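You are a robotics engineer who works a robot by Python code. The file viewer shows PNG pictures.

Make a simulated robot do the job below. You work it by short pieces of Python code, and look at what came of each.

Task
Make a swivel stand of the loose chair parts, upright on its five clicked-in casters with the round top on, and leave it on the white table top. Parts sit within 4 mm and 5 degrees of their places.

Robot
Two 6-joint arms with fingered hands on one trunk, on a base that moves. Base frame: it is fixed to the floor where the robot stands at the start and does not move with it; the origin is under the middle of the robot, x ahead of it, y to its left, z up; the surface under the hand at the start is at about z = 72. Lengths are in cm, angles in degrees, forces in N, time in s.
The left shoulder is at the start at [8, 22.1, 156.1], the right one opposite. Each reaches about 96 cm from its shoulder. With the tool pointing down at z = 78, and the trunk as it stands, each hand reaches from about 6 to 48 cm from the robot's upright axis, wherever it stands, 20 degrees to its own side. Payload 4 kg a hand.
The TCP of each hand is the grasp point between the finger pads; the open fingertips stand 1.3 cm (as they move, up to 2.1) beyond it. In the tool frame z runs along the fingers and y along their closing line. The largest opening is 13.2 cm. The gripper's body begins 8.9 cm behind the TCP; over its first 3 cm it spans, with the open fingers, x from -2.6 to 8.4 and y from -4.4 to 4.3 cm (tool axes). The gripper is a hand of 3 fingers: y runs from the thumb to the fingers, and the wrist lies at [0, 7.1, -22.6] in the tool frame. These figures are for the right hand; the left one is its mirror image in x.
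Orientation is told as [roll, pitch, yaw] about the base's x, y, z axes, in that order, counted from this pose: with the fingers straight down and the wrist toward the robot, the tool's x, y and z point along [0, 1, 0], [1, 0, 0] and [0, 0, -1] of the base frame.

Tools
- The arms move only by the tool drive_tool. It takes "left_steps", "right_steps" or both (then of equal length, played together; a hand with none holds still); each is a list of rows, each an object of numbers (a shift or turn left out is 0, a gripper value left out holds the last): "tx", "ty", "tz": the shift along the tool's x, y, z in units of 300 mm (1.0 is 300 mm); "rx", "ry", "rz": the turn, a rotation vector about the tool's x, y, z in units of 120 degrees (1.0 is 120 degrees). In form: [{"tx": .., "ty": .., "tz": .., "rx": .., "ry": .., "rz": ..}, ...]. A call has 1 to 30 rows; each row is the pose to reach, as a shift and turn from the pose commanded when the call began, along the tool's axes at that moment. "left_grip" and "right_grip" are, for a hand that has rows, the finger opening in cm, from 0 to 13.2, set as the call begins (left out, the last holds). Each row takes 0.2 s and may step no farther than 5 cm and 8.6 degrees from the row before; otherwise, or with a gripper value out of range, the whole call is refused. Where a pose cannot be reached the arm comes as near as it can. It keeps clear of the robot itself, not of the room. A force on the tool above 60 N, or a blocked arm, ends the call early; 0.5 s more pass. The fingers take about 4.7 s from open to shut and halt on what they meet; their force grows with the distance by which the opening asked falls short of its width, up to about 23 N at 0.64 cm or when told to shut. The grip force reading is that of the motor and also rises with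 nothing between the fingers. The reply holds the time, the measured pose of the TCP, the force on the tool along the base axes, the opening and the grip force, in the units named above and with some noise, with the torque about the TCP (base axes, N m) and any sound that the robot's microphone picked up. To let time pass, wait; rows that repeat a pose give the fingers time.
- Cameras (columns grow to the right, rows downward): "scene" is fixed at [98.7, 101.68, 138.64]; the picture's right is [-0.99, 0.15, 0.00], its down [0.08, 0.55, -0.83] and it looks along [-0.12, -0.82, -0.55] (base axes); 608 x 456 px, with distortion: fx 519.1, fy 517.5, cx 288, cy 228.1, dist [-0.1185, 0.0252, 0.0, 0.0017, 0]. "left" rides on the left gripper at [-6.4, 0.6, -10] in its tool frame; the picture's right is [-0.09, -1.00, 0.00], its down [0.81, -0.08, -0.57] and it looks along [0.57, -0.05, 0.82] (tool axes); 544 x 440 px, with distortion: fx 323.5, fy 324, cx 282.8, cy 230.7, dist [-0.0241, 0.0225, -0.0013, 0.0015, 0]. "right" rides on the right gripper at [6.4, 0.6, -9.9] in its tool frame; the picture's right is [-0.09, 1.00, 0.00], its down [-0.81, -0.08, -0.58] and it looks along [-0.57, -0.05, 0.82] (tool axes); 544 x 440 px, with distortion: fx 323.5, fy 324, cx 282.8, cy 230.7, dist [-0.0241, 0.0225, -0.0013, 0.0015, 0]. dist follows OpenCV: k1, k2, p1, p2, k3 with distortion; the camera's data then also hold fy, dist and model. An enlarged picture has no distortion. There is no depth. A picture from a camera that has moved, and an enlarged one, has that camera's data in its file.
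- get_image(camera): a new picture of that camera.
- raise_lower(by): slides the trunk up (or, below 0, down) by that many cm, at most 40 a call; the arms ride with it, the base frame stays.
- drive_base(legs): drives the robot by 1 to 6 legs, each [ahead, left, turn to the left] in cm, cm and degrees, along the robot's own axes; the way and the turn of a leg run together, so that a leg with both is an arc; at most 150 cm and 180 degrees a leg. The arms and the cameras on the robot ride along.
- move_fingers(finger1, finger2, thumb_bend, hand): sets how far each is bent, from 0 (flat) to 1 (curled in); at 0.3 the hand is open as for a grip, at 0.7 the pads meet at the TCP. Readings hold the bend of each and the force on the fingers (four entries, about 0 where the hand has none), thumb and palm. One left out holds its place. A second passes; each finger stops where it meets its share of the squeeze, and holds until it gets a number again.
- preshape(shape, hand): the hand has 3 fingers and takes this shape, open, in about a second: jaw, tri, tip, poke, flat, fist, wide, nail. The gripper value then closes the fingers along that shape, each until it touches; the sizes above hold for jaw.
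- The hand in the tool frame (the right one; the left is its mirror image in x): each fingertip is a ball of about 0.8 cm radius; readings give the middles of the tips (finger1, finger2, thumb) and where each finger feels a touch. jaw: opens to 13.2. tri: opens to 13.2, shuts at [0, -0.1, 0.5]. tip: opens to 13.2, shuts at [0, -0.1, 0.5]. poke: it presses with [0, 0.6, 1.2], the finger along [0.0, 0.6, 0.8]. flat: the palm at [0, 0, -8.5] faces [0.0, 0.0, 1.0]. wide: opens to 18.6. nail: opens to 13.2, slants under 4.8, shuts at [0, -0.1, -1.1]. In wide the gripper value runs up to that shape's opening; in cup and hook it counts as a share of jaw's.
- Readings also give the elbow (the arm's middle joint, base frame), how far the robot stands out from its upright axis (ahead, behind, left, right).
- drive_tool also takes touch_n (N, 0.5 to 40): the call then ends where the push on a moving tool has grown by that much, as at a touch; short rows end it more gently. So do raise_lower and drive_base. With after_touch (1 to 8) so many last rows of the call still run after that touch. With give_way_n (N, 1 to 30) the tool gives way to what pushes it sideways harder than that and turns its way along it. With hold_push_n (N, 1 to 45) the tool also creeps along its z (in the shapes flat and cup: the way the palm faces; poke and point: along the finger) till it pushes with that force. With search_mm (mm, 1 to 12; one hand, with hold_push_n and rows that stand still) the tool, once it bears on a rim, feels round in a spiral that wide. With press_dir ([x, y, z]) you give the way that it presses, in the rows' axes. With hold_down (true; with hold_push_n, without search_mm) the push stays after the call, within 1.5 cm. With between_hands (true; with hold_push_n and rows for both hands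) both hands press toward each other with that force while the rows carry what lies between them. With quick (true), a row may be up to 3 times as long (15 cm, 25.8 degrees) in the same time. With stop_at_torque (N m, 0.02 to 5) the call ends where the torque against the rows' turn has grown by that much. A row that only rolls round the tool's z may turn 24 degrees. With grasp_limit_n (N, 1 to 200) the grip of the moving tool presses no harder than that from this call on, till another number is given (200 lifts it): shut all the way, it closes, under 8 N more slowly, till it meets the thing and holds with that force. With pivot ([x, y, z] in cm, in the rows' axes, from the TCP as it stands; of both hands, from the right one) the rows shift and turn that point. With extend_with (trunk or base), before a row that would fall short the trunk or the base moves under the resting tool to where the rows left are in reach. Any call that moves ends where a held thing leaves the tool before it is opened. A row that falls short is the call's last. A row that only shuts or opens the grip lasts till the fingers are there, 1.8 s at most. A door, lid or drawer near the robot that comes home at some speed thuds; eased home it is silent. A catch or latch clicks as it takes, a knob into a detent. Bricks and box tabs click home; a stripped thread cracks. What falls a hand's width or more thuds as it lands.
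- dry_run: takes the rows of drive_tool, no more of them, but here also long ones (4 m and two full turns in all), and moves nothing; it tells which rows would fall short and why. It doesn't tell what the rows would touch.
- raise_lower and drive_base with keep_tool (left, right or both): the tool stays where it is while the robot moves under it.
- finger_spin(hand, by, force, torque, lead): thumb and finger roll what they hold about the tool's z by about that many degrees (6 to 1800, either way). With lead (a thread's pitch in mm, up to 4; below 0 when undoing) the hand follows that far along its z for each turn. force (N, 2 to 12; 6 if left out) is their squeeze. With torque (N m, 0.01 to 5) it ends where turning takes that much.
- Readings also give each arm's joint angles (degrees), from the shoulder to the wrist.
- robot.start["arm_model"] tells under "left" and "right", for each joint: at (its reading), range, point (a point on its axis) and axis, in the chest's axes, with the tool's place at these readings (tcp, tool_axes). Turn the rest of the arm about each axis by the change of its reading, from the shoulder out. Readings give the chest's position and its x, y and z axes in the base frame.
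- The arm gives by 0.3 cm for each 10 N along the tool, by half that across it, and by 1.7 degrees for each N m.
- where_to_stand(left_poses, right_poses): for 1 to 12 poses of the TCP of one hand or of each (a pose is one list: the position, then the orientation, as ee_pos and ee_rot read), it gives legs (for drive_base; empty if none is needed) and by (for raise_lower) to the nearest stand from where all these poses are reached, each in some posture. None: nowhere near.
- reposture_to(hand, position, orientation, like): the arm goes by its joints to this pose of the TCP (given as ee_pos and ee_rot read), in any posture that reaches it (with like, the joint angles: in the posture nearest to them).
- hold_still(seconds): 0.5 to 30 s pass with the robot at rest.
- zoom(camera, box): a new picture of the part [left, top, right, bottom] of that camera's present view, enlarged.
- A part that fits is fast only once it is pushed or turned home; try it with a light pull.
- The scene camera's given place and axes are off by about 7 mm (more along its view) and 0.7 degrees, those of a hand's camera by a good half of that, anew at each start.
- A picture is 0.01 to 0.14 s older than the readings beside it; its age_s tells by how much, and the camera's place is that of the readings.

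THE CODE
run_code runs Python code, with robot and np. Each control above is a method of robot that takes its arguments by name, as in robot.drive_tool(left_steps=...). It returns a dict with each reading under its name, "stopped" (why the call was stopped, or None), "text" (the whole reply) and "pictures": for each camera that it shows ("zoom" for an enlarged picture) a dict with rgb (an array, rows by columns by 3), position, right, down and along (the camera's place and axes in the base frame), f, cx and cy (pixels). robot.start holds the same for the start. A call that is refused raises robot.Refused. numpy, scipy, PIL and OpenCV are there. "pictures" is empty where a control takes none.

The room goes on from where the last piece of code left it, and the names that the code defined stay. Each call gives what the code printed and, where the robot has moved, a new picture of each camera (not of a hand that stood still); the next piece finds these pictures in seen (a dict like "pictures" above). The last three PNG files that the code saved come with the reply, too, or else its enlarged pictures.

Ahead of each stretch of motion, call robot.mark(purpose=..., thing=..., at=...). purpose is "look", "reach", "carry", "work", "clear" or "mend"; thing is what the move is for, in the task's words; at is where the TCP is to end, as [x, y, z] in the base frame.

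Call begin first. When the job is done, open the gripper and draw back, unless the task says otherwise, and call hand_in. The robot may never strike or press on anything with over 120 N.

Request:
begin()

```text
The code runs in /workdir/runs/start0.
t: 0.0
left_ee_pos: [56.22, 33.35, 91.56]
left_ee_rot: [-0.1, 0.1, 0.0]
left_force: [0.3, 1.2, 1.0]
left_wrist_torque: [0.03, 0.0, -0.02]
left_gripper_width: 13.19
left_gripper_force: 0.1
left_shape: jaw
left_bend: [0.3, 0.3, 0.3]
left_finger forces: [0.1, 0.1, 0.0, 0.1, 0.0, 0.0]
left_fingertips: [[-1.18, 7.43, 0.56], [1.26, 7.42, 0.53], [0.0, -7.57, 0.42]]
left_joint angles: [11.6, 33.8, 0.0, 41.1, -8.1, -113.9, -12.2]
left_elbow: [31.25, 26.84, 127.0]
right_ee_pos: [66.49, -15.75, 103.13]
right_ee_rot: [0.1, 0.1, 0.0]
right_force: [-0.5, -0.4, -0.6]
right_wrist_torque: [0.02, -0.01, 0.01]
right_gripper_width: 13.2
right_gripper_force: 0.0
right_shape: jaw
right_bend: [0.3, 0.3, 0.3]
right_finger forces: [0.1, 0.1, 0.1, 0.0, 0.1, 0.1]
right_fingertips: [[1.19, 7.43, 0.53], [-1.22, 7.35, 0.45], [0.05, -7.47, 0.37]]
right_joint angles: [-5.4, 55.5, 0.0, 20.5, 3.9, -115.7, 5.9]
right_elbow: [41.13, -18.82, 138.37]
trunk travel left (down, up): [-81.3, 2.7]
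robot x, y, heading: [0.12, 0.19, -0.1]
stands out: [79.3, 29.0, 38.0, 29.8]
chest position: [0.61, 0.02, 156.0]
chest axes: [[1.0, 0.0, -0.0037], [0.0, 1.0, -0.0005], [0.0037, 0.0005, 1.0]]
at 0 s; pictures: scene, right, left
```

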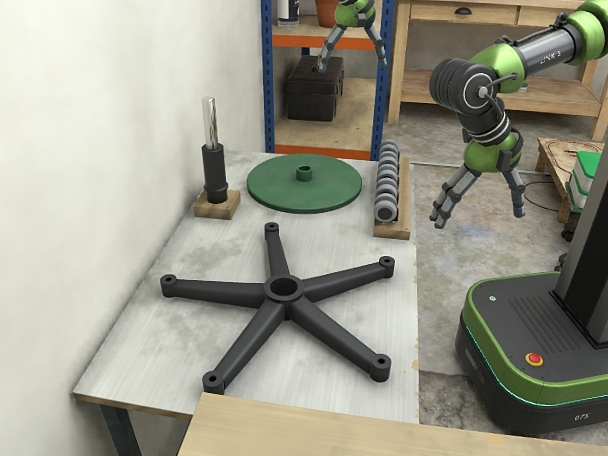

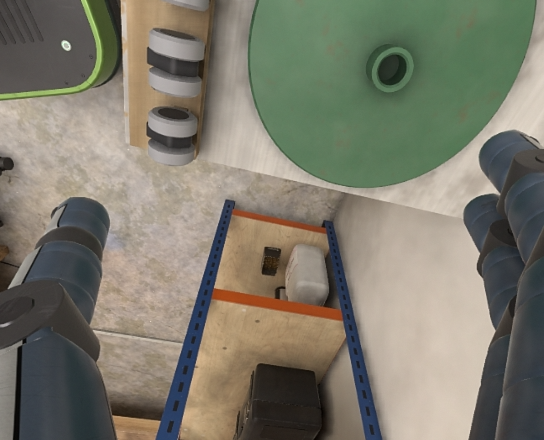

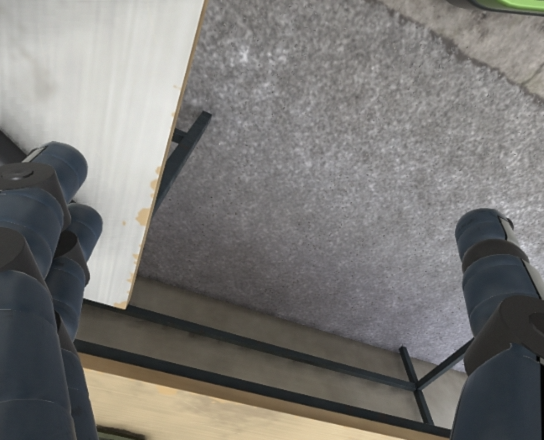

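```python
print(robot.start.keys())
print(robot.start['arm_model'])
for k,v in robot.start['pictures'].items():
    print(k,{a:(b if a!='rgb' else b.shape) for a,b in v.items()})
from PIL import Image
z=robot.zoom(camera='scene',box=[140,200,420,410]); print(z['text']); 
z2=robot.zoom(camera='scene',box=[340,130,440,250])
z3=robot.zoom(camera='scene',box=[170,85,370,235])
print({a:(b if a!='rgb' else b.shape) for a,b in z['pictures']['zoom'].items()})
```

```text
dict_keys(['stopped', 'text', 't', 'left_ee_pos', 'left_ee_rot', 'left_force', 'left_wrist_torque', 'left_gripper_width', 'left_gripper_force', 'left_shape', 'left_bend', 'left_finger forces', 'left_fingertips', 'left_joint angles', 'left_elbow', 'right_ee_pos', 'right_ee_rot', 'right_force', 'right_wrist_torque', 'right_gripper_width', 'right_gripper_force', 'right_shape', 'right_bend', 'right_finger forces', 'right_fingertips', 'right_joint angles', 'right_elbow', 'trunk travel left (down, up)', 'robot x, y, heading', 'stands out', 'chest position', 'chest axes', 'pictures', 'arm_model'])
{'left': {'at': [11.59, 33.79, 0.0, 41.07, -8.08, -113.92, -12.24], 'range': [[-107.0, 107.0], [-66.0, 124.0], [0.0, 0.0], [2.0, 147.0], [-164.0, 164.0], [-115.0, 115.0], [-172.0, 172.0]], 'point': [[7.38, 22.0, 10.41], [7.42, 22.01, 0.05], [13.58, 23.27, -9.27], [31.05, 26.85, -28.91], [40.45, 28.77, -35.4], [62.46, 33.29, -41.39], [58.0, 33.29, -46.78]], 'axis': [[-0.0037, -0.0005, 1.0], [0.201, -0.9796, 0.0003], [0.0, 0.0, 0.0], [0.201, -0.9796, 0.0003], [-0.9466, -0.1941, 0.2576], [0.1635, -0.9772, -0.1356], [0.6379, -0.0001, 0.7701]], 'slides': [False, False, False, False, False, False, False], 'tcp': [55.54, 33.3, -63.99], 'tool_axes': [[-0.0003, 1.0, 0.0004], [1.0, 0.0003, 0.0063], [0.0063, 0.0004, -1.0]]}, 'right': {'at':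 [-5.43, 55.52, 0.0, 20.49, 3.86, -115.72, 5.85], 'range': [[-107.0, 107.0], [-66.0, 124.0], [0.0, 0.0], [2.0, 147.0], [-164.0, 164.0], [-115.0, 115.0], [-172.0, 172.0]], 'point': [[7.38, -22.16, 10.39], [7.42, -22.16, 0.03], [16.68, -21.28, -6.3], [40.4, -19.02, -17.94], [50.08, -18.1, -24.24], [72.57, -15.96, -29.77], [68.1, -15.96, -35.16]], 'axis': [[0.0037, 0.0005, -1.0], [0.0946, -0.9955, -0.0001], [0.0, 0.0, 0.0], [0.0946, -0.9955, -0.0001], [0.9669, 0.0919, -0.2381], [0.0785, -0.9948, -0.0654], [-0.6384, 0.0003, -0.7697]], 'slides': [False, False, False, False, False, False, False], 'tcp': [65.62, -15.96, -52.37], 'tool_axes': [[0.0, 1.0, 0.0003], [1.0, 0.0, 0.0057], [0.0057, 0.0003, -1.0]]}}
scene {'position': array([ 98.7 , 101.68, 138.64]), 'right': array([-0.9887,  0.1496,  0.    ]), 'down': array([ 0.083 ,  0.5484, -0.8321]), 'along': array([-0.1245, -0.8227, -0.5547]), 'f': 519.1, 'cx': 288.0, 'cy': 228.1, 'fy': 517.5, 'dist': array([-0.1185,  0.0252,  0.    ,  0.0017,  0.    ]), 'model': 'radial', 'age_s': 0.095, 'rgb': (456, 608, 3)}
right {'position': array([ 66.86,  -9.41, 113.06]), 'right': array([ 0.9956, -0.0935, -0.0012]), 'down': array([-0.0758, -0.8136,  0.5765]), 'along': array([-0.0549, -0.5739, -0.8171]), 'f': 323.5, 'cx': 282.8, 'cy': 230.7, 'fy': 324.0, 'dist': array([-0.0241,  0.0225, -0.0013,  0.0015,  0.    ]), 'model': 'radial', 'age_s': 0.032, 'rgb': (440, 544, 3)}
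left {'position': array([ 56.91,  26.96, 101.53]), 'right': array([-0.9956, -0.0936,  0.0011]), 'down': array([-0.0759,  0.815 ,  0.5745]), 'along': array([-0.0547,  0.5719, -0.8185]), 'f': 323.5, 'cx': 282.8, 'cy': 230.7, 'fy': 324.0, 'dist': array([-0.0241,  0.0225, -0.0013,  0.0015,  0.    ]), 'model': 'radial', 'age_s': 0.02, 'rgb': (440, 544, 3)}
2.11 times; it has an f, cx and cy of its own
{'position': array([ 98.7 , 101.68, 138.64]), 'right': array([-0.9887,  0.1496,  0.    ]), 'down': array([ 0.083 ,  0.5484, -0.8321]), 'along': array([-0.1245, -0.8227, -0.5547]), 'f': 1093.3, 'cx': 322.1, 'cy': 60.0, 'age_s': 0.095, 'rgb': (454, 608, 3)}
at 0 s; pictures: 002_zoom.png, 003_zoom.png, 004_zoom.png
```

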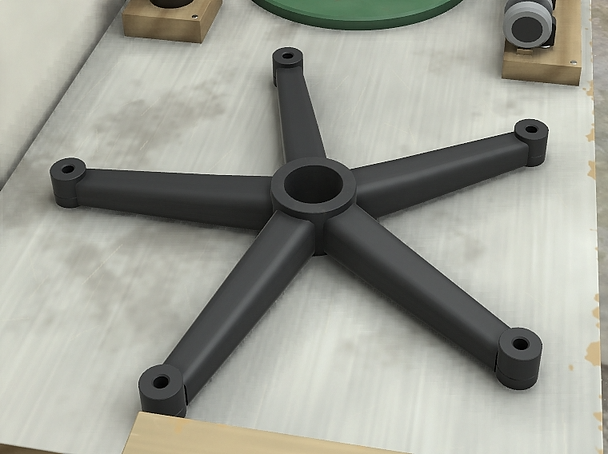

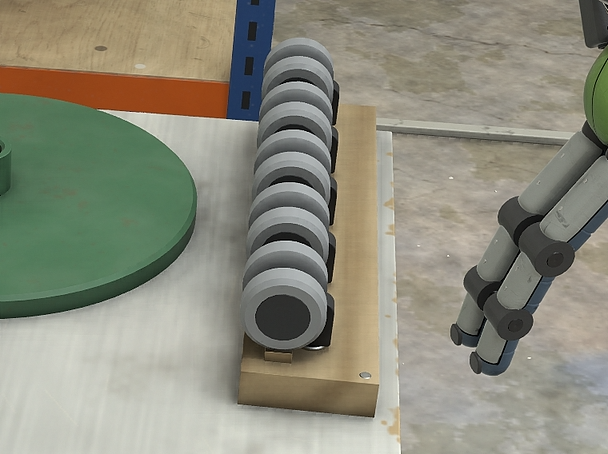

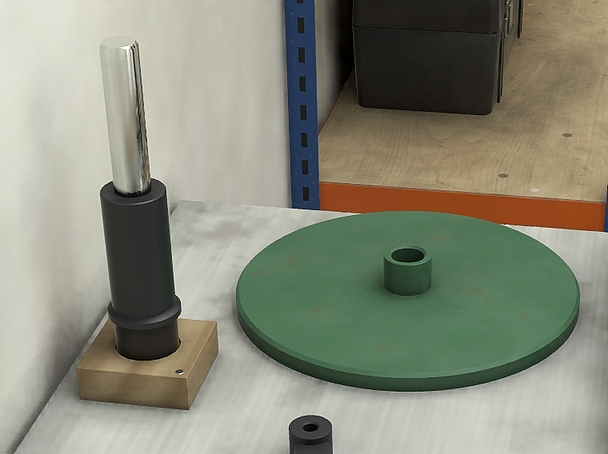

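```python
import cv2
from scipy.spatial.transform import Rotation as Rot
def ray(p,u,v):
    if 'dist' in p and p['dist'] is not None:
        K=np.array([[p['f'],0,p['cx']],[0,p.get('fy',p['f']),p['cy']],[0,0,1.]])
        x,y=cv2.undistortPoints(np.array([[[u,v]]],float),K,np.array(p['dist'],float))[0,0]
    else:
        x=(u-p['cx'])/p['f']; y=(v-p['cy'])/p.get('fy',p['f'])
    d=np.array(p['along'])+x*np.array(p['right'])+y*np.array(p['down'])
    return np.array(p['position'],float),d/np.linalg.norm(d)
def atz(p,u,v,z):
    o,d=ray(p,u,v); return o+d*(z-o[2])/d[2]
def proj(p,X):
    X=np.atleast_2d(X)-np.array(p['position'])
    c=np.stack([X@p['right'],X@p['down'],X@p['along']],1)
    K=np.array([[p['f'],0,p['cx']],[0,p.get('fy',p['f']),p['cy']],[0,0,1.]])
    d=np.array(p['dist'],float) if 'dist' in p else np.zeros(5)
    return cv2.projectPoints(c,np.zeros(3),np.zeros(3),K,d)[0][:,0]
def tri(*obs):
    A=np.zeros((3,3));b=np.zeros(3);rs=[]
    for p,u,v in obs:
        o,d=ray(p,u,v);M=np.eye(3)-np.outer(d,d);A+=M;b+=M@o;rs.append((o,M))
    X=np.linalg.solve(A,b)
    return X,[np.linalg.norm(M@(X-o)) for o,M in rs]
def Z(cam,box):
    return robot.zoom(camera=cam,box=[int(round(b)) for b in box])['pictures']['zoom']
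np.set_printoptions(precision=2,suppress=True)
S0=robot.start['pictures']
zb=z['pictures']['zoom'];zc=z2['pictures']['zoom'];zt=z3['pictures']['zoom']
print(tri((zt,408,254),(S0['right'],391,68)))
a=Z('scene',[245,255,325,325]);b=Z('scene',[345,335,415,395]);c=Z('right',[100,0,260,180])
```

```text
(array([ 76.82, -15.59,  77.82]), [np.float64(0.12391317342158278), np.float64(0.12391317342156384)])
at 0 s; pictures: 005_zoom.png, 006_zoom.png, 007_zoom.png
```

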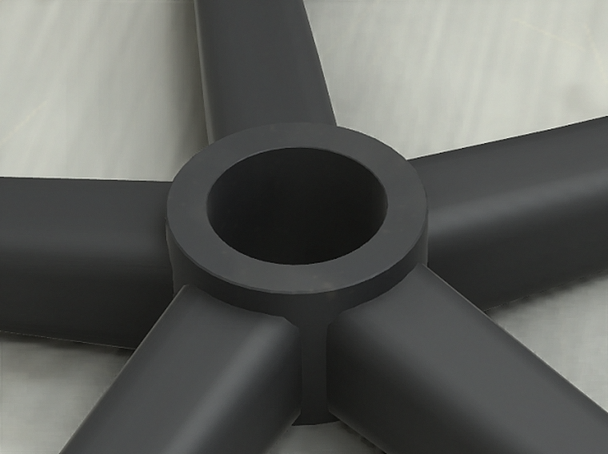

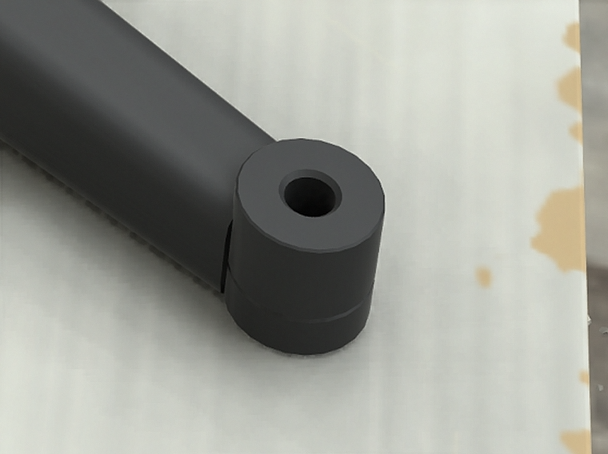

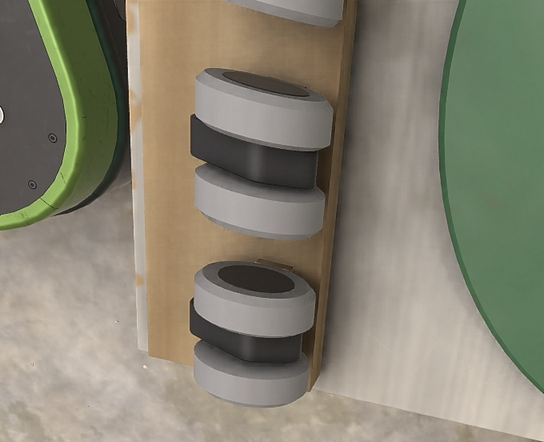

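```python
zhub=a;zs=b;zr=c
sc=S0['scene']
print('table corners',[atz(sc,u,v,72) for u,v in [(74,393),(418,420),(410,162),(226,151)]])
print('table edge left cam',[atz(S0['left'],u,v,72) for u,v in [(207,0),(128,307),(85,300)]])
print('table edge right cam',[atz(S0['right'],u,v,72) for u,v in [(122,0),(127,144),(330,185),(463,218)]])
print('other table',[atz(sc,u,v,z_) for z_ in (72,75,80) for u,v in [(203,393),(608,447)]])
print('other table left cam',[atz(S0['left'],u,v,z_) for z_ in (72,75,80) for u,v in [(85,369),(400,440)]])
for zz in (76,77,78):
    P=np.array([atz(zb,u,v,zz) for u,v in [(288,55),(531,128),(521,344),(161,382),(68,168)]])
    print(zz,P,P.mean(0),np.linalg.norm(P-P.mean(0),axis=1))
print('hub',[atz(zhub,297,205,zz) for zz in (77,78,79,80)])
print('sock bottom',atz(zs,298,354,72),atz(zs,226,305,72),atz(zs,370,312,72),'top',[ (atz(zs,310,194,zz),atz(zs,236,192,zz),atz(zs,385,197,zz)) for zz in (76,76.5,77)])
print('hole',atz(zs,284,194,76.5),atz(zs,337,197,76.5),atz(zs,278,192,76.5),atz(zs,342,194,76.5))
print('col base',atz(zt,148,345,75),atz(zt,80,402,72),atz(zt,189,409,72),atz(zt,217,357,72))
print('top',atz(zt,237,295,74),atz(zt,579,297,74),atz(zt,408,378,74),atz(zt,408,391,72))
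print('rack',atz(zc,238,404,72),atz(zc,376,417,72))
```

```text
table corners [array([124.84,  44.96,  72.  ]), array([72.21, 57.56, 72.  ]), array([ 43.73, -26.04,  72.  ]), array([ 95.88, -41.28,  72.  ])]
table edge left cam [array([62.55, 27.23, 72.  ]), array([74.54, 62.03, 72.  ]), array([80.01, 61.21, 72.  ])]
table edge right cam [array([50.17, -7.6 , 72.  ]), array([ 44.99, -22.51,  72.  ]), array([ 71.48, -31.01,  72.  ]), array([ 91.5 , -38.46,  72.  ])]
other table [array([104.13,  47.5 ,  72.  ]), array([45.96, 67.51, 72.  ]), array([103.88,  49.94,  75.  ]), array([48.33, 69.05, 75.  ]), array([103.47,  54.  ,  80.  ]), array([52.29, 71.62, 80.  ])]
other table left cam [array([84.2, 77.7, 72. ]), array([25.88, 98.05, 72.  ]), array([81.43, 72.55, 75.  ]), array([29.03, 90.82, 75.  ]), array([76.81, 63.96, 80.  ]), array([34.28, 78.79, 80.  ])]
76 [[ 88.01   7.32  76.  ]
 [ 66.86  23.18  76.  ]
 [ 75.72  48.61  76.  ]
 [102.27  48.17  76.  ]
 [109.86  22.67  76.  ]] [88.54 29.99 76.  ] [22.68 22.73 22.61 22.78 22.54]
77 [[ 88.18   8.82  77.  ]
 [ 67.37  24.43  77.  ]
 [ 76.09  49.46  77.  ]
 [102.22  49.02  77.  ]
 [109.68  23.94  77.  ]] [88.71 31.14 77.  ] [22.32 22.37 22.25 22.42 22.18]
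78 [[ 88.35  10.33  78.  ]
 [ 67.88  25.69  78.  ]
 [ 76.45  50.31  78.  ]
 [102.16  49.88  78.  ]
 [109.51  25.2   78.  ]] [88.87 32.28 78.  ] [21.95 22.   21.89 22.05 21.82]
hub [array([88.52, 29.35, 77.  ]), array([88.69, 30.52, 78.  ]), array([88.85, 31.7 , 79.  ]), array([89.02, 32.87, 80.  ])]
sock bottom [75.92 49.56 72.  ] [77.1  48.01 72.  ] [73.99 48.67 72.  ] top [(array([75.75, 48.57, 76.  ]), array([77.32, 48.28, 76.  ]), array([74.18, 48.9 , 76.  ])), (array([75.94, 49.  , 76.5 ]), array([77.49, 48.71, 76.5 ]), array([74.37, 49.32, 76.5 ])), (array([76.12, 49.42, 77.  ]), array([77.66, 49.13, 77.  ]), array([74.57, 49.74, 77.  ]))]
hole [76.49 48.91 76.5 ] [75.39 49.17 76.5 ] [76.6  48.84 76.5 ] [75.26 49.1  76.5 ]
col base [99.46 -8.14 75.  ] [105.23  -5.05  72.  ] [96.63 -2.7  72.  ] [ 93.83 -10.45  72.  ]
top [ 91.47 -17.36  74.  ] [ 62.06 -12.54  74.  ] [79.14 -1.53 74.  ] [78.89 -2.75 72.  ]
rack [65.24  9.22 72.  ] [57.44 11.79 72.  ]
at 0 s; pictures: none, as the robot has not moved
```

```python
zc1=Z('scene',[362,192,418,234]);zboss=Z('scene',[276,153,332,195]);zcol=Z('scene',[150,90,290,225])
zrb=Z('right',[350,35,430,100])
for n,p in [('a',zc1),('b',zboss),('c',zrb)]:
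    Image.fromarray(p['rgb']).resize((p['rgb'].shape[1]*3//2,p['rgb'].shape[0]*3//2),Image.LANCZOS).save(n+'.png')
```

```text
at 0 s; pictures: a.png, b.png, c.png
```

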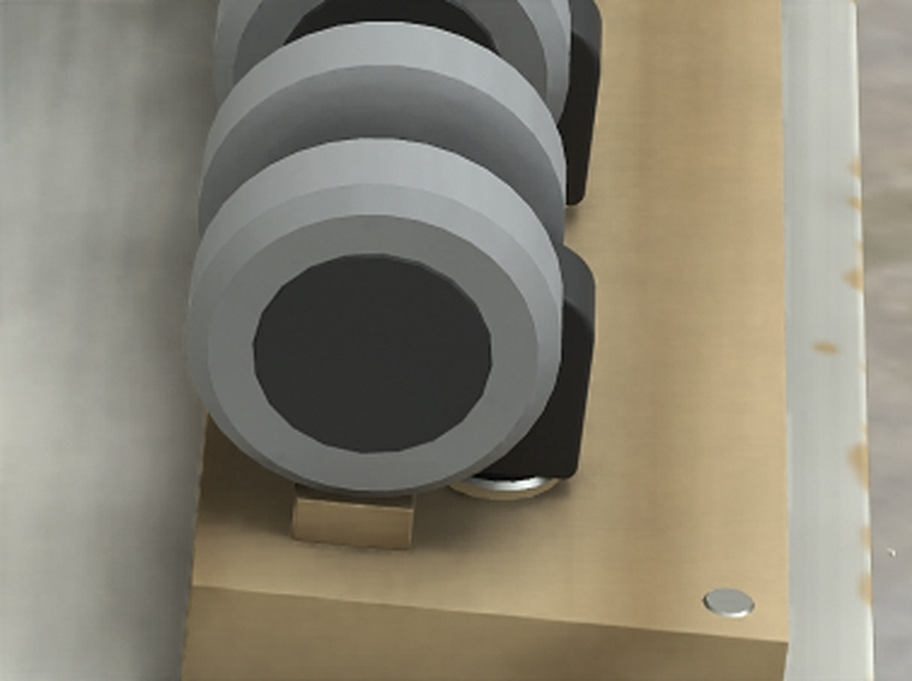

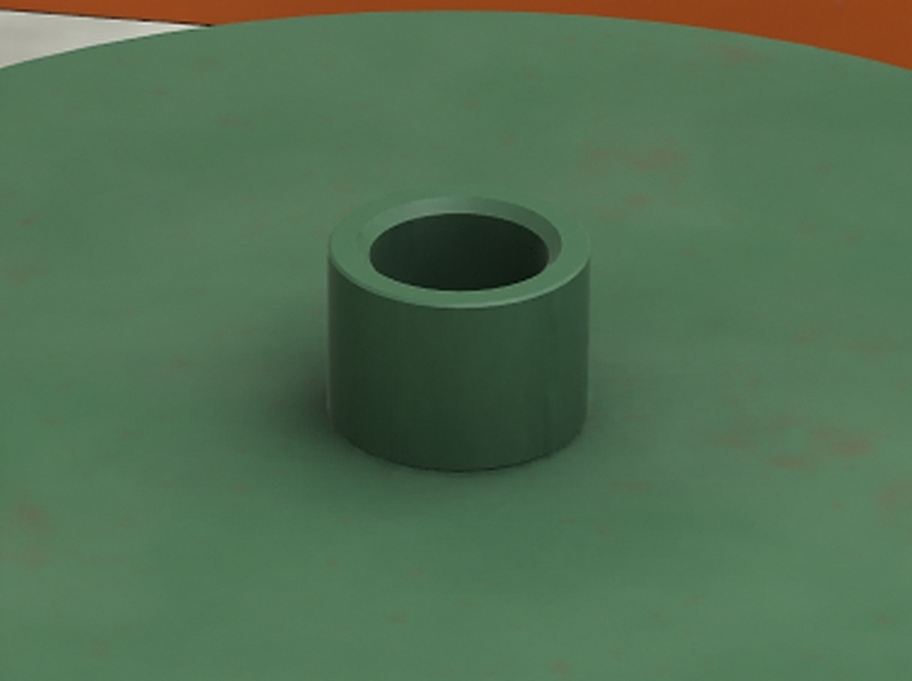

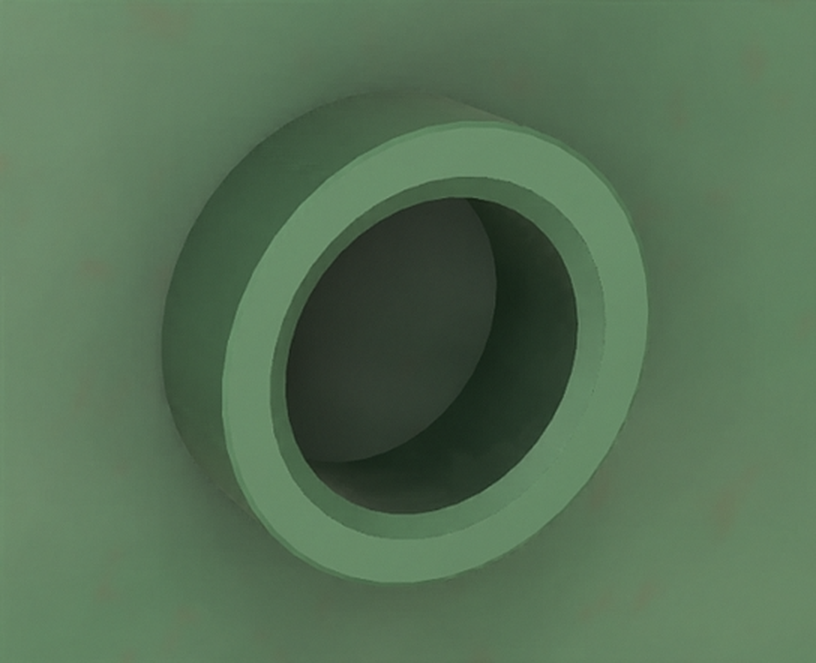

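```python
k=1/1.5
print('boss',tri((zboss,459*k,247*k),(zrb,438*k,357*k)))
B=tri((zboss,459*k,247*k),(zrb,438*k,357*k))[0]
dep=(B-zboss['position'])@zboss['along']; s=dep/zboss['f']*k
print('boss dia',(590-328)*s,'hole',(549-370)*s,'chamf',(562-357)*s)
o,d=ray(zboss,459*k,307*k); P=atz(zboss,459*k,307*k,B[2]); 
for h in (2.5,3,3.5): print(h,proj(zboss,P-[0,0,h])/k)
# disc: rim points in the right camera
for zz in (74,74.8,75.5):
    P=np.array([atz(S0['right'],u,v,zz) for u,v in [(255,0),(248,65),(275,143),(365,187),(470,138),(536,10)]])
    A=np.c_[2*P[:,:2],np.ones(len(P))];c_=np.linalg.lstsq(A,(P[:,:2]**2).sum(1),rcond=None)[0];print(zz,c_[:2],np.sqrt(c_[2]+c_[0]**2+c_[1]**2))
for zz in (78,78.5,79):
    C=atz(zc1,372*k,353*k,zz); dep=(C-zc1['position'])@zc1['along']; s=dep/zc1['f']*k
    print('caster hubcap',C,'dia',(562-190)*s, atz(zr,264,83,zz),atz(zr,256,279,zz))
print('robot base front',[atz(S0['right'],u,v,28) for u,v in [(100,0),(117,55),(90,90),(0,98)]])
print(tri((S0['right'],67,45),(sc,492,298)))
print([atz(sc,u,v,28) for u,v in [(462,315),(470,290),(480,350),(520,398),(560,402)]])

AM=robot.start['arm_model']
def fk_chest(h,q,full=False):
    m=AM[h];R=np.eye(3);t=np.zeros(3);pts=[];axs=[]
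    for i in range(7):
        ax=np.array(m['axis'][i]);p=np.array(m['point'][i])
        pts.append(R@p+t);axs.append(R@ax)
        if np.linalg.norm(ax)<.5: continue
        Ri=Rot.from_rotvec(ax/np.linalg.norm(ax)*np.radians(q[i]-m['at'][i])).as_matrix()
        t=t+R@(p-Ri@p);R=R@Ri
    P=R@np.array(m['tcp'])+t;T=R@np.array(m['tool_axes']).T
    return (P,T,np.array(pts),np.array(axs)) if full else (P,T)
for h in ('left','right'):
    for q in ([0,0,0,0,0,0,0],[0,90,0,0,0,0,0]):
        print(h,q,*fk_chest(h,q,True),sep='\n')
```

```text
boss (array([ 76.94, -15.76,  77.73]), [np.float64(0.24712461103938702), np.float64(0.24712461103937758)])
boss dia 4.173216383513199 hole 2.8511669185071096 chamf 3.2653028954969687
2.5 [[456.39 448.12]]
3 [[455.85 475.88]]
3.5 [[455.31 503.53]]
74 [ 77.21 -15.8 ] 14.8267376826427
74.8 [ 77.   -15.67] 14.5230666599564
75.5 [ 76.81 -15.55] 14.25735451510663
caster hubcap [63.09  9.26 78.  ] dia 5.090987272058797 [ 56.73 -10.81  78.  ] [ 54.34 -17.87  78.  ]
caster hubcap [63.38 10.03 78.5 ] dia 5.049010134261479 [ 56.88 -10.79  78.5 ] [ 54.51 -17.75  78.5 ]
caster hubcap [63.68 10.79 79.  ] dia 5.007032996464161 [ 57.02 -10.77  79.  ] [ 54.69 -17.63  79.  ]
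robot base front [array([27.58, -5.24, 28.  ]), array([ 27.14, -15.58,  28.  ]), array([ 17.47, -22.35,  28.  ]), array([ -5.82, -22.18,  28.  ])]
(array([ 14.96, -12.52,  27.13]), [np.float64(0.8458301054958575), np.float64(0.8458301054958538)])
[array([27.75, -6.04, 28.  ]), array([ 20.06, -16.91,  28.  ]), array([28.67,  8.74, 28.  ]), array([25.6, 26.8, 28. ]), array([15.59, 30.09, 28.  ])]
left
[0, 0, 0, 0, 0, 0, 0]
[ 16.85  22.05 -93.43]
[[-0.    0.76  0.65]
 [ 1.   -0.    0.  ]
 [ 0.    0.65 -0.76]]
[[  7.38  22.    10.41]
 [  7.42  22.01   0.05]
 [  7.46  22.01 -11.19]
 [ 11.36  22.03 -37.43]
 [  7.6   22.03 -48.39]
 [  7.69  22.04 -71.64]
 [  7.72  22.04 -78.64]]
[[-0. -0.  1.]
 [ 0. -1. -0.]
 [ 0.  0.  0.]
 [ 0. -1. -0.]
 [-0. -0.  1.]
 [ 0. -1. -0.]
 [-0. -0.  1.]]
left
[0, 90, 0, 0, 0, 0, 0]
[100.9   22.01   9.48]
[[-0.   -0.65  0.76]
 [ 1.   -0.   -0.  ]
 [ 0.    0.76  0.65]]
[[ 7.38 22.   10.41]
 [ 7.42 22.01  0.05]
 [18.66 22.01  0.09]
 [44.9  22.01  3.99]
 [55.86 22.01  0.23]
 [79.11 22.02  0.31]
 [86.11 22.01  0.34]]
[[-0. -0.  1.]
 [ 0. -1. -0.]
 [ 0.  0.  0.]
 [ 0. -1. -0.]
 [-1. -0. -0.]
 [ 0. -1. -0.]
 [-1. -0. -0.]]
right
[0, 0, 0, 0, 0, 0, 0]
[ 16.85 -22.12 -93.47]
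[[-0.    0.76  0.65]
 [ 1.   -0.    0.  ]
 [ 0.    0.65 -0.76]]
[[  7.38 -22.16  10.39]
 [  7.42 -22.16   0.03]
 [  7.47 -22.16 -11.22]
 [ 11.36 -22.14 -37.45]
 [  7.6  -22.13 -48.41]
 [  7.69 -22.12 -71.67]
 [  7.72 -22.12 -78.67]]
[[ 0.  0. -1.]
 [-0. -1. -0.]
 [ 0.  0.  0.]
 [-0. -1. -0.]
 [ 0.  0. -1.]
 [ 0. -1. -0.]
 [ 0.  0. -1.]]
right
[0, 90, 0, 0, 0, 0, 0]
[100.92 -22.17   9.46]
[[-0.   -0.65  0.76]
 [ 1.   -0.   -0.  ]
 [ 0.    0.76  0.65]]
[[  7.38 -22.16  10.39]
 [  7.42 -22.16   0.03]
 [ 18.67 -22.16   0.08]
 [ 44.9  -22.16   3.97]
 [ 55.86 -22.16   0.21]
 [ 79.12 -22.16   0.3 ]
 [ 86.12 -22.16   0.33]]
[[ 0.  0. -1.]
 [-0. -1. -0.]
 [ 0.  0.  0.]
 [-0. -1. -0.]
 [ 1. -0.  0.]
 [ 0. -1. -0.]
 [ 1.  0.  0.]]
at 0 s; pictures: none, as the robot has not moved
```

```python
Image.fromarray(zcol['rgb']).resize((zcol['rgb'].shape[1]*2,zcol['rgb'].shape[0]*2),Image.LANCZOS).save('a.png')
zh=Z('scene',[400,40,560,240]);Image.fromarray(zh['rgb']).resize((zh['rgb'].shape[1]*2,zh['rgb'].shape[0]*2),Image.LANCZOS).save('b.png')
zl=Z('scene',[40,250,290,456]);Image.fromarray(zl['rgb']).resize((zl['rgb'].shape[1]*2,zl['rgb'].shape[0]*2),Image.LANCZOS).save('c.png')
Cc=atz(zt,148,345,75.5)
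for h in range(75,104,2): print(h,proj(zt,[Cc[0],Cc[1],h]))
print(Cc)
print('leg foot',atz(S0['left'],206,113,0),atz(S0['left'],402,348,0),atz(S0['left'],415,388,20))
```

```text
75 [[148.52 350.44]]
77 [[146.63 328.94]]
79 [[144.71 307.05]]
81 [[142.75 284.75]]
83 [[140.76 262.05]]
85 [[138.73 238.92]]
87 [[136.66 215.36]]
89 [[134.55 191.35]]
91 [[132.4  166.89]]
93 [[130.21 141.95]]
95 [[127.97 116.52]]
97 [[125.7  90.6]]
99 [[123.37  64.16]]
101 [[121.01  37.18]]
103 [[118.59   9.66]]
[99.45 -7.28 75.5 ]
leg foot [77.69 56.32  0.  ] [-18.21 166.02   0.  ] [-19.07 168.44  20.  ]
at 0 s; pictures: a.png, b.png, c.png
```

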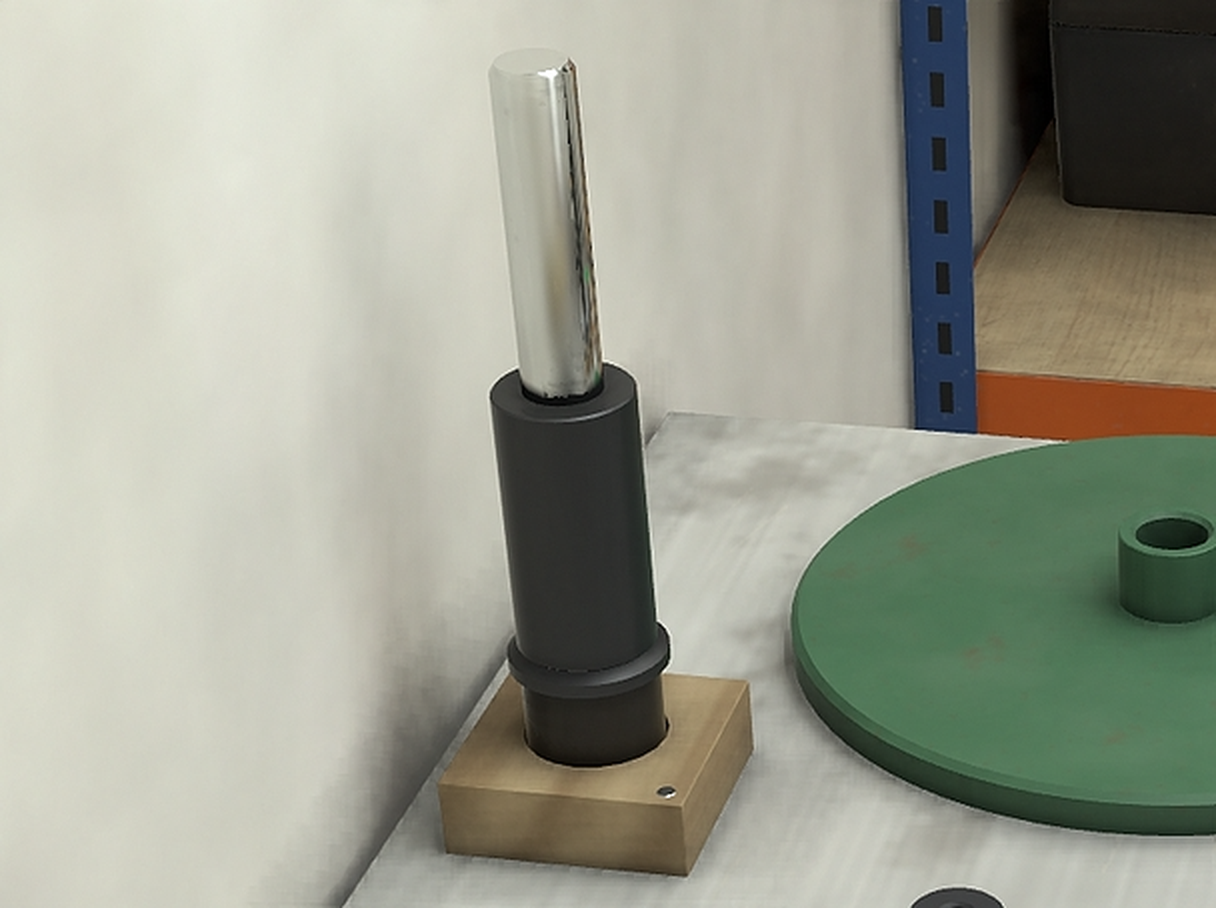

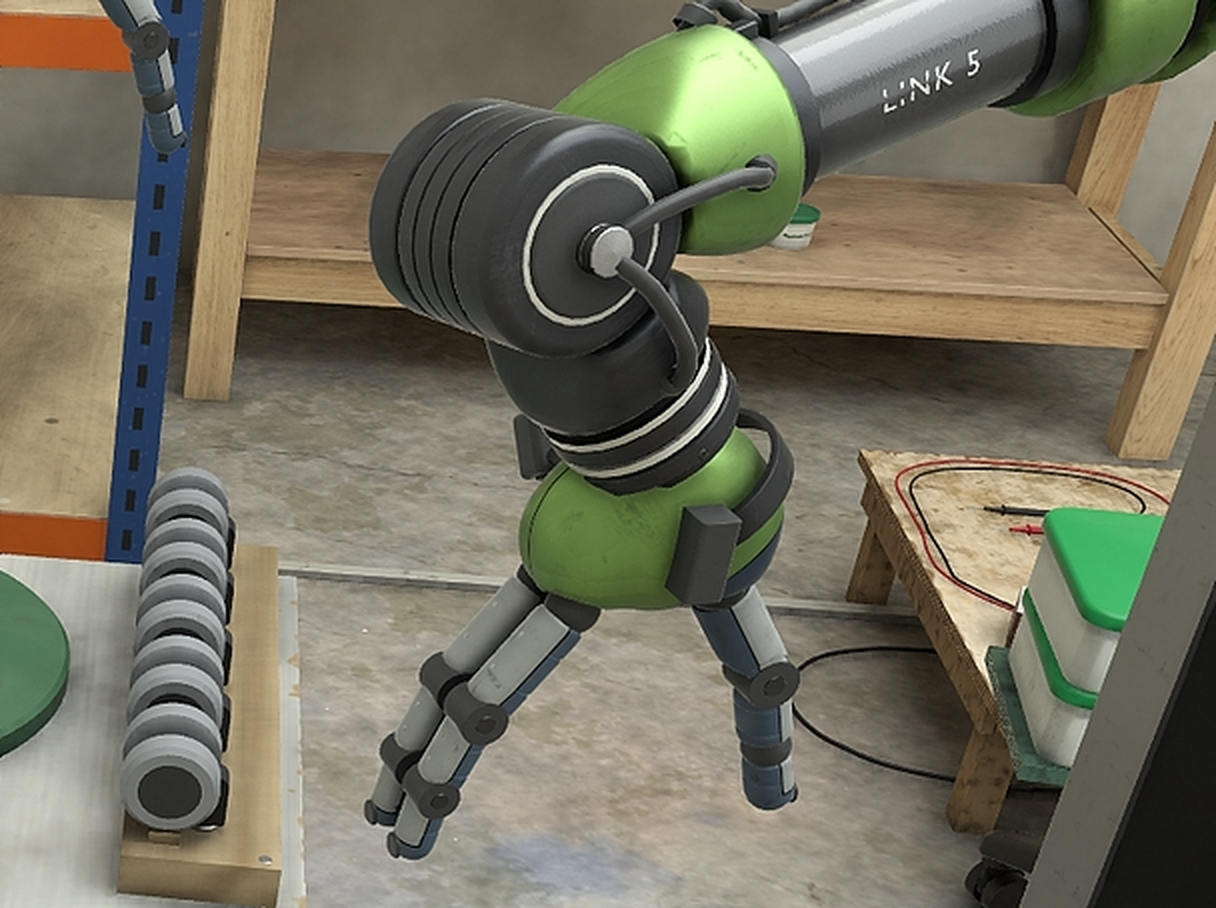

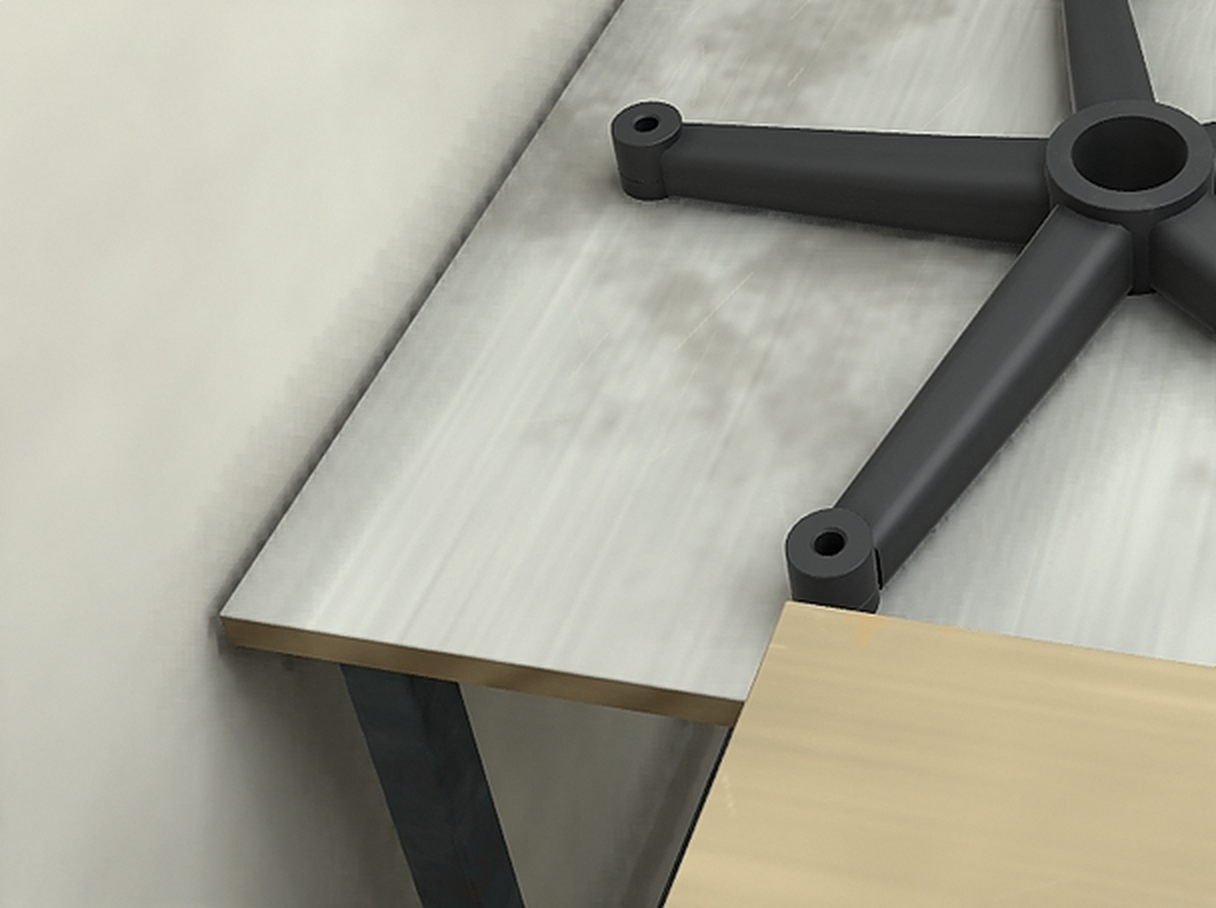

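```python
R0=np.array([[0,1,0],[1,0,0],[0,0,-1.]])
def Rz(a): return Rot.from_euler('z',a,degrees=True).as_matrix()
def Rax(ax,a): ax=np.array(ax,float); return Rot.from_rotvec(ax/np.linalg.norm(ax)*np.radians(a)).as_matrix()
def e2R(e): return Rot.from_euler('xyz',e,degrees=True).as_matrix()@R0
def R2e(R): return Rot.from_matrix(R@R0.T).as_euler('xyz',degrees=True)
TH=-19.0;O=np.array([62.55,27.23,0]);RT=Rz(TH);U,V,UP=RT.T
def T2W(p): return O+RT@np.array(p,float)
def W2T(p): return RT.T@(np.array(p,float)-O)
RANGE=np.array(AM['left']['range'])
Z0={h:fk_chest(h,[0]*7,True) for h in ('left','right')}
def ik(h,P,R):
    # chest frame, both wrist branches
    P0,T0,pts,axs=Z0[h]
    w_t=T0.T@(pts[5]-P0); W=P+R@w_t; d=W-pts[1]
    az=np.degrees(np.arctan2(d[1],d[0])); r=np.hypot(d[0],d[1]); D=np.linalg.norm(d)
    a=pts[3]-pts[1];b=pts[5]-pts[3];La,Lb=np.linalg.norm(a),np.linalg.norm(b)
    if D>La+Lb-0.05: return []
    a0=np.degrees(np.arctan2(a[0],-a[2]));b0=np.degrees(np.arctan2(b[0],-b[2]))
    ph=np.degrees(np.arctan2(r,-d[2]))
    A=np.degrees(np.arccos(np.clip((La**2+D**2-Lb**2)/(2*La*D),-1,1)));Bb=np.degrees(np.arccos(np.clip((Lb**2+D**2-La**2)/(2*Lb*D),-1,1)))
    q2=ph-A-a0;q4=ph+Bb-b0-q2
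    Ra=Rz(az)@Rax([0,-1,0],q2+q4)
    M=Ra.T@R@T0.T
    e=Rot.from_matrix(M).as_euler('ZYZ',degrees=True)
    s=1 if h=='left' else -1
    wr=lambda x:(x+180)%360-180
    return [np.array([s*az,q2,0,q4,s*e[0],-e[1],s*e[2]]),np.array([s*az,q2,0,q4,s*wr(e[0]+180),e[1],s*wr(e[2]+180)])]
def margin(q):
    m=np.minimum(q-RANGE[:,0],RANGE[:,1]-q);m[2]=99;m[3]=min(q[3]-25,147-q[3]);return m.min()
def toChest(st,P,R): # st=(u,v,heading,chest z) in table frame; P,R in table frame
    Rc=Rz(st[2]);return Rc.T@(np.array(P,float)-[st[0],st[1],st[3]]),Rc.T@R
for h in ('left','right'):
    print(ik(h,*fk_chest(h,[20,40,0,60,50,-70,100])))
def down(yaw): return Rz(yaw)@R0
cast=[(6.4,-18.3-7.35*i) for i in range(5)]
socks=[(46,11.6),(30.6,33),(5.5,24.9),(30.4,-9.8),(5.45,-1.85)]
for st in [(-32,-22,0,140),(-32,-25,-10,138),(-34,-25,0,135),(-30,-30,0,138)]:
    print(st)
    for c_ in (cast[0],cast[4]):
        for zz in (78,90): print(' c',c_,zz,ik('left',*toChest(st,[*c_,zz],down(180)))[:1])
    for s_ in socks:
        for yaw in (-150,-120): print(' s',s_,yaw,ik('left',*toChest(st,[*s_,79],down(yaw)))[:1])
print(W2T([0,0,0]))
```

```text
[array([ 19.98,  40.  ,   0.  ,  60.  ,  50.31, -69.78,  99.77]), array([  19.98,   40.  ,    0.  ,   60.  , -129.69,   69.78,  -80.23])]
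[array([ 19.97,  39.98,   0.  ,  60.  ,  50.37, -69.82,  99.78]), array([  19.97,   39.98,    0.  ,   60.  , -129.63,   69.82,  -80.22])]
(-32, -22, 0, 140)
 c (6.4, -18.3) 78 [array([ -37.43,  -12.44,    0.  ,  105.17,  -26.52,  -61.61, -136.34])]
 c (6.4, -18.3) 90 [array([ -37.43,  -10.22,    0.  ,  123.41,  -23.49,  -80.2 , -145.46])]
 c (6.4, -47.7) 78 [array([ -63.37,   25.63,    0.  ,   58.07,  -38.44,  -68.23, -106.87])]
 c (6.4, -47.7) 90 [array([ -63.37,   24.82,    0.  ,   79.46,  -35.43,  -84.74, -119.54])]
 s (46, 11.6) -150 []
 s (46, 11.6) -120 []
 s (30.6, 33) -150 [array([ 30.98,  33.92,   0.  ,  46.04,   0.96, -39.75, 178.51])]
 s (30.6, 33) -120 [array([  27.49,   36.68,    0.  ,   41.19,  -28.78,  -46.16, -133.22])]
 s (5.5, 24.9) -150 [array([ 41.72,  -9.49,   0.  , 104.16,   9.14, -55.4 , 165.78])]
 s (5.5, 24.9) -120 [array([  35.27,   -8.86,    0.  ,  103.57,  -18.48,  -58.57, -150.74])]
 s (30.4, -9.8) -150 [array([ -15.27,   20.06,    0.  ,   68.33,  -31.44,  -61.62, -126.16])]
 s (30.4, -9.8) -120 [array([-17.2 ,  26.21,   0.  ,  58.86, -40.07, -78.01, -96.64])]
 s (5.45, -1.85) -150 [array([ -12.7 ,  -21.12,    0.  ,  113.73,  -29.18,  -63.97, -131.06])]
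 s (5.45, -1.85) -120 [array([ -16.75,  -16.25,    0.  ,  110.04,  -39.16,  -84.45, -102.61])]
(-32, -25, -10, 138)
 c (6.4, -18.3) 78 [array([ -24.11,  -21.36,    0.  ,  115.57,  -24.34,  -61.53, -140.48])]
 c (6.4, -18.3) 90 [array([ -24.11,  -18.39,    0.  ,  133.72,  -21.52,  -81.02, -149.13])]
 c (6.4, -47.7) 78 [array([ -54.87,   14.59,    0.  ,   77.86,  -37.04,  -76.06, -111.24])]
 c (6.4, -47.7) 90 [array([ -54.87,   16.57,    0.  ,   95.26,  -35.8 ,  -91.71, -122.78])]
 s (46, 11.6) -150 [array([  21.79,   50.67,    0.  ,   18.15,  -22.39,  -32.04, -146.65])]
 s (46, 11.6) -120 []
 s (30.6, 33) -150 [array([ 46.93,  31.54,   0.  ,  53.51,   6.26, -45.22, 170.27])]
 s (30.6, 33) -120 [array([  43.31,   32.99,    0.  ,   51.06,  -22.53,  -49.26, -143.84])]
 s (5.5, 24.9) -150 [array([ 62.07,  -8.19,   0.  , 106.27,  16.08, -60.97, 154.83])]
 s (5.5, 24.9) -120 [array([  55.7 ,   -8.57,    0.  ,  106.63,  -10.73,  -59.19, -163.44])]
 s (30.4, -9.8) -150 [array([  -0.93,   11.9 ,    0.  ,   83.18,  -27.77,  -65.3 , -134.08])]
 s (30.4, -9.8) -120 [array([  -3.32,   16.95,    0.  ,   76.2 ,  -38.68,  -81.8 , -104.9 ])]
 s (5.45, -1.85) -150 [array([   7.83,  -28.06,    0.  ,  121.58,  -23.38,  -60.12, -142.18])]
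 s (5.45, -1.85) -120 [array([   1.63,  -23.56,    0.  ,  118.76,  -37.51,  -80.36, -110.11])]
(-34, -25, 0, 135)
 c (6.4, -18.3) 78 [array([ -30.57,  -12.37,    0.  ,  113.44,  -21.  ,  -66.5 , -147.02])]
 c (6.4, -18.3) 90 [array([ -30.57,   -7.18,    0.  ,  129.5 ,  -19.23,  -86.49, -154.5 ])]
 c (6.4, -47.7) 78 [array([ -59.9 ,   21.3 ,    0.  ,   73.17,  -35.39,  -74.75, -116.61])]
 c (6.4, -47.7) 90 [array([ -59.9 ,   23.93,    0.  ,   89.39,  -33.97,  -90.3 , -127.4 ])]
 s (46, 11.6) -150 []
 s (46, 11.6) -120 []
 s (30.6, 33) -150 [array([ 32.45,  39.37,   0.  ,  44.99,   2.23, -44.2 , 176.53])]
 s (30.6, 33) -120 [array([  29.11,   41.99,    0.  ,   40.22,  -25.95,  -49.3 , -137.84])]
 s (5.5, 24.9) -150 [array([ 43.18,  -3.8 ,   0.  , 106.88,   9.4 , -63.93, 165.7 ])]
 s (5.5, 24.9) -120 [array([  37.34,   -3.34,    0.  ,  106.41,  -15.83,  -65.95, -155.72])]
 s (30.4, -9.8) -150 [array([ -11.49,   21.66,    0.  ,   74.29,  -27.86,  -66.32, -133.98])]
 s (30.4, -9.8) -120 [array([ -13.59,   27.2 ,    0.  ,   65.68,  -38.75,  -81.75, -104.5 ])]
 s (5.45, -1.85) -150 [array([  -5.27,  -18.61,    0.  ,  120.22,  -23.6 ,  -68.75, -142.63])]
 s (5.45, -1.85) -120 [array([  -9.9 ,  -14.03,    0.  ,  116.55,  -37.39,  -87.09, -113.37])]
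(-30, -30, 0, 138)
 c (6.4, -18.3) 78 [array([ -25.19,  -21.65,    0.  ,  115.78,  -18.9 ,  -58.16, -150.01])]
 c (6.4, -18.3) 90 [array([ -25.19,  -18.7 ,    0.  ,  133.96,  -16.32,  -78.32, -156.86])]
 c (6.4, -47.7) 78 [array([ -61.1 ,   10.93,    0.  ,   82.8 ,  -35.86,  -74.86, -115.16])]
 c (6.4, -47.7) 90 [array([ -61.1 ,   13.3 ,    0.  ,   99.86,  -34.44,  -90.8 , -126.39])]
 s (46, 11.6) -150 []
 s (46, 11.6) -120 []
 s (30.6, 33) -150 [array([ 38.52,  40.71,   0.  ,  37.39,   8.79, -38.53, 166.57])]
 s (30.6, 33) -120 [array([  35.09,   42.59,    0.  ,   33.9 ,  -24.2 ,  -41.62, -141.9 ])]
 s (5.5, 24.9) -150 [array([ 53.2 ,  -2.53,   0.  , 100.54,  16.84, -61.22, 153.58])]
 s (5.5, 24.9) -120 [array([  47.49,   -3.05,    0.  ,  101.09,   -9.43,  -58.86, -165.47])]
 s (30.4, -9.8) -150 [array([  -6.5 ,   13.81,    0.  ,   80.59,  -25.63,  -62.71, -138.13])]
 s (30.4, -9.8) -120 [array([  -9.11,   18.69,    0.  ,   73.69,  -37.99,  -78.58, -107.76])]
 s (5.45, -1.85) -150 [array([   6.8 ,  -25.09,    0.  ,  119.76,  -17.47,  -58.06, -152.42])]
 s (5.45, -1.85) -120 [array([   0.06,  -21.24,    0.  ,  117.16,  -35.18,  -75.96, -117.44])]
[-50.28 -46.11   0.  ]
at 0 s; pictures: none, as the robot has not moved
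```

```python
g=robot.get_image(camera='left');print(g.keys(),g['text'])
LAST=dict(robot.start)
def pose(h,r=None):
    r=r or LAST;return np.array(r[h+'_ee_pos'],float),e2R(r[h+'_ee_rot'])
def mkrows(P0,Rs,path):
    rows=[]
    for P,R in path:
        t=Rs.T@(np.array(P)-P0)/30;w=np.degrees(Rot.from_matrix(Rs.T@R).as_rotvec())/120
        rows.append(dict(tx=float(t[0]),ty=float(t[1]),tz=float(t[2]),rx=float(w[0]),ry=float(w[1]),rz=float(w[2])))
    return rows
def chest(r=None):
    r=r or LAST;A=np.array(r['chest axes'],float).T;return np.array(r['chest position'],float),Rot.from_matrix(A).as_matrix()
def ikw(h,P,R):
    c,A=chest();return ik(h,A.T@(P-c),A.T@R)
def fkw(h,q):
    c,A=chest();P,R=fk_chest(h,q);return c+A@P,Rot.from_matrix(A@R).as_matrix()
print(fkw('left',LAST['left_joint angles']),pose('left'))
best=[]
yaws=[-150,-130,-120,-108,-108]
for su in (-34,-32,-30,-28):
 for sv in (-28,-25,-22,-19,-16):
  for hd in (-15,-10,-5,0):
   for cz in (128,132,136,140):
    st=(su,sv,hd,cz);m=99
    for p_,yw in [(cast[0],180),(cast[4],180)]+list(zip(socks,yaws)):
        for zz in (78,89):
            s_=ik('left',*toChest(st,[*p_,zz],down(yw)));m=min(m,margin(s_[0]) if s_ else -99)
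    best.append((m,st))
best.sort(reverse=True);print(best[:15])
st=(-32,-20,-10,134)
c,A=chest()
for p_,yw in [(cast[0],180),(cast[4],180)]+list(zip(socks,yaws)):
    P,R=toChest(st,[*p_,78],down(yw));q=ik('left',P,R)[0];q0=np.array(LAST['left_joint angles'])
    path=[fkw('left',q0+(q-q0)*s) for s in np.linspace(0,1,13)[1:]]
    print(q,robot.dry_run(left_steps=mkrows(*pose('left'),path))['text'])
```

```text
dict_keys(['stopped', 'text', 'taken', 'pictures']) taken
(array([55.95, 33.32, 91.81]), array([[-0.,  1.,  0.],
       [ 1.,  0.,  0.],
       [ 0.,  0., -1.]])) (array([56.22, 33.35, 91.56]), array([[-0.,  1., -0.],
       [ 1.,  0., -0.],
       [-0., -0., -1.]]))
[(np.float64(7.303888233434861), (-30, -19, -15, 140)), (np.float64(6.222429097346833), (-28, -25, 0, 136)), (np.float64(6.136162027216841), (-30, -19, -10, 140)), (np.float64(5.482204373863894), (-32, -22, -10, 136)), (np.float64(5.476310234997243), (-28, -19, -10, 140)), (np.float64(5.358380573552402), (-28, -22, -5, 140)), (np.float64(5.352289677341801), (-30, -25, -5, 136)), (np.float64(5.234858765833138), (-30, -22, -10, 136)), (np.float64(4.951915712701009), (-32, -22, -15, 136)), (np.float64(4.771214735133299), (-28, -19, -15, 140)), (np.float64(4.734541352296517), (-28, -19, -5, 140)), (np.float64(4.519491239057402), (-28, -22, -10, 140)), (np.float64(4.200822789909466), (-30, -22, -5, 136)), (np.float64(3.8260420825029513), (-28, -22, -5, 136)), (np.float64(3.6625173574112893), (-34, -25, -10, 132))]
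[ -32.76  -16.23    0.    118.36  -27.4   -72.38 -135.85] every row is in reach
left fingertips at the last pose, as now bent (base frame): [[30.4, 8.3, 99.5], [30.9, 5.9, 99.5], [45.3, 9.7, 99.7]]
[ -57.21   22.1     0.     73.62  -37.18  -80.07 -111.36] every row is in reach
left fingertips at the last pose, as now bent (base frame): [[35.6, -20.6, 99.3], [36.0, -23.0, 99.3], [50.5, -19.2, 99.5]]
[  17.21   41.48    0.     41.17  -20.19  -46.54 -148.02] every row is in reach
left fingertips at the last pose, as now bent (base frame): [[65.3, 40.8, 99.5], [66.8, 39.0, 99.5], [77.4, 49.5, 99.7]]
[  40.1    25.81    0.     67.87  -15.36  -56.18 -155.86] every row is in reach
left fingertips at the last pose, as now bent (base frame): [[48.1, 57.2, 99.5], [50.1, 56.0, 99.5], [56.5, 69.5, 99.7]]
[  48.86  -13.41    0.    116.02  -14.9   -65.11 -157.16] every row is in reach
left fingertips at the last pose, as now bent (base frame): [[25.8, 44.2, 99.5], [28.1, 43.3, 99.5], [32.1, 57.7, 99.7]]
[ -9.    21.68   0.    74.25 -40.4  -95.2  -93.08] every row is in reach
left fingertips at the last pose, as now bent (base frame): [[57.8, 13.8, 99.4], [60.2, 13.5, 99.4], [61.0, 28.4, 99.6]]
[ -10.35  -19.05    0.    120.56  -40.96 -100.29  -95.72] every row is in reach
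left fingertips at the last pose, as now bent (base frame): [[31.8, 17.3, 99.5], [34.2, 17.0, 99.5], [35.1, 31.9, 99.7]]
at 0 s; pictures: scene
```

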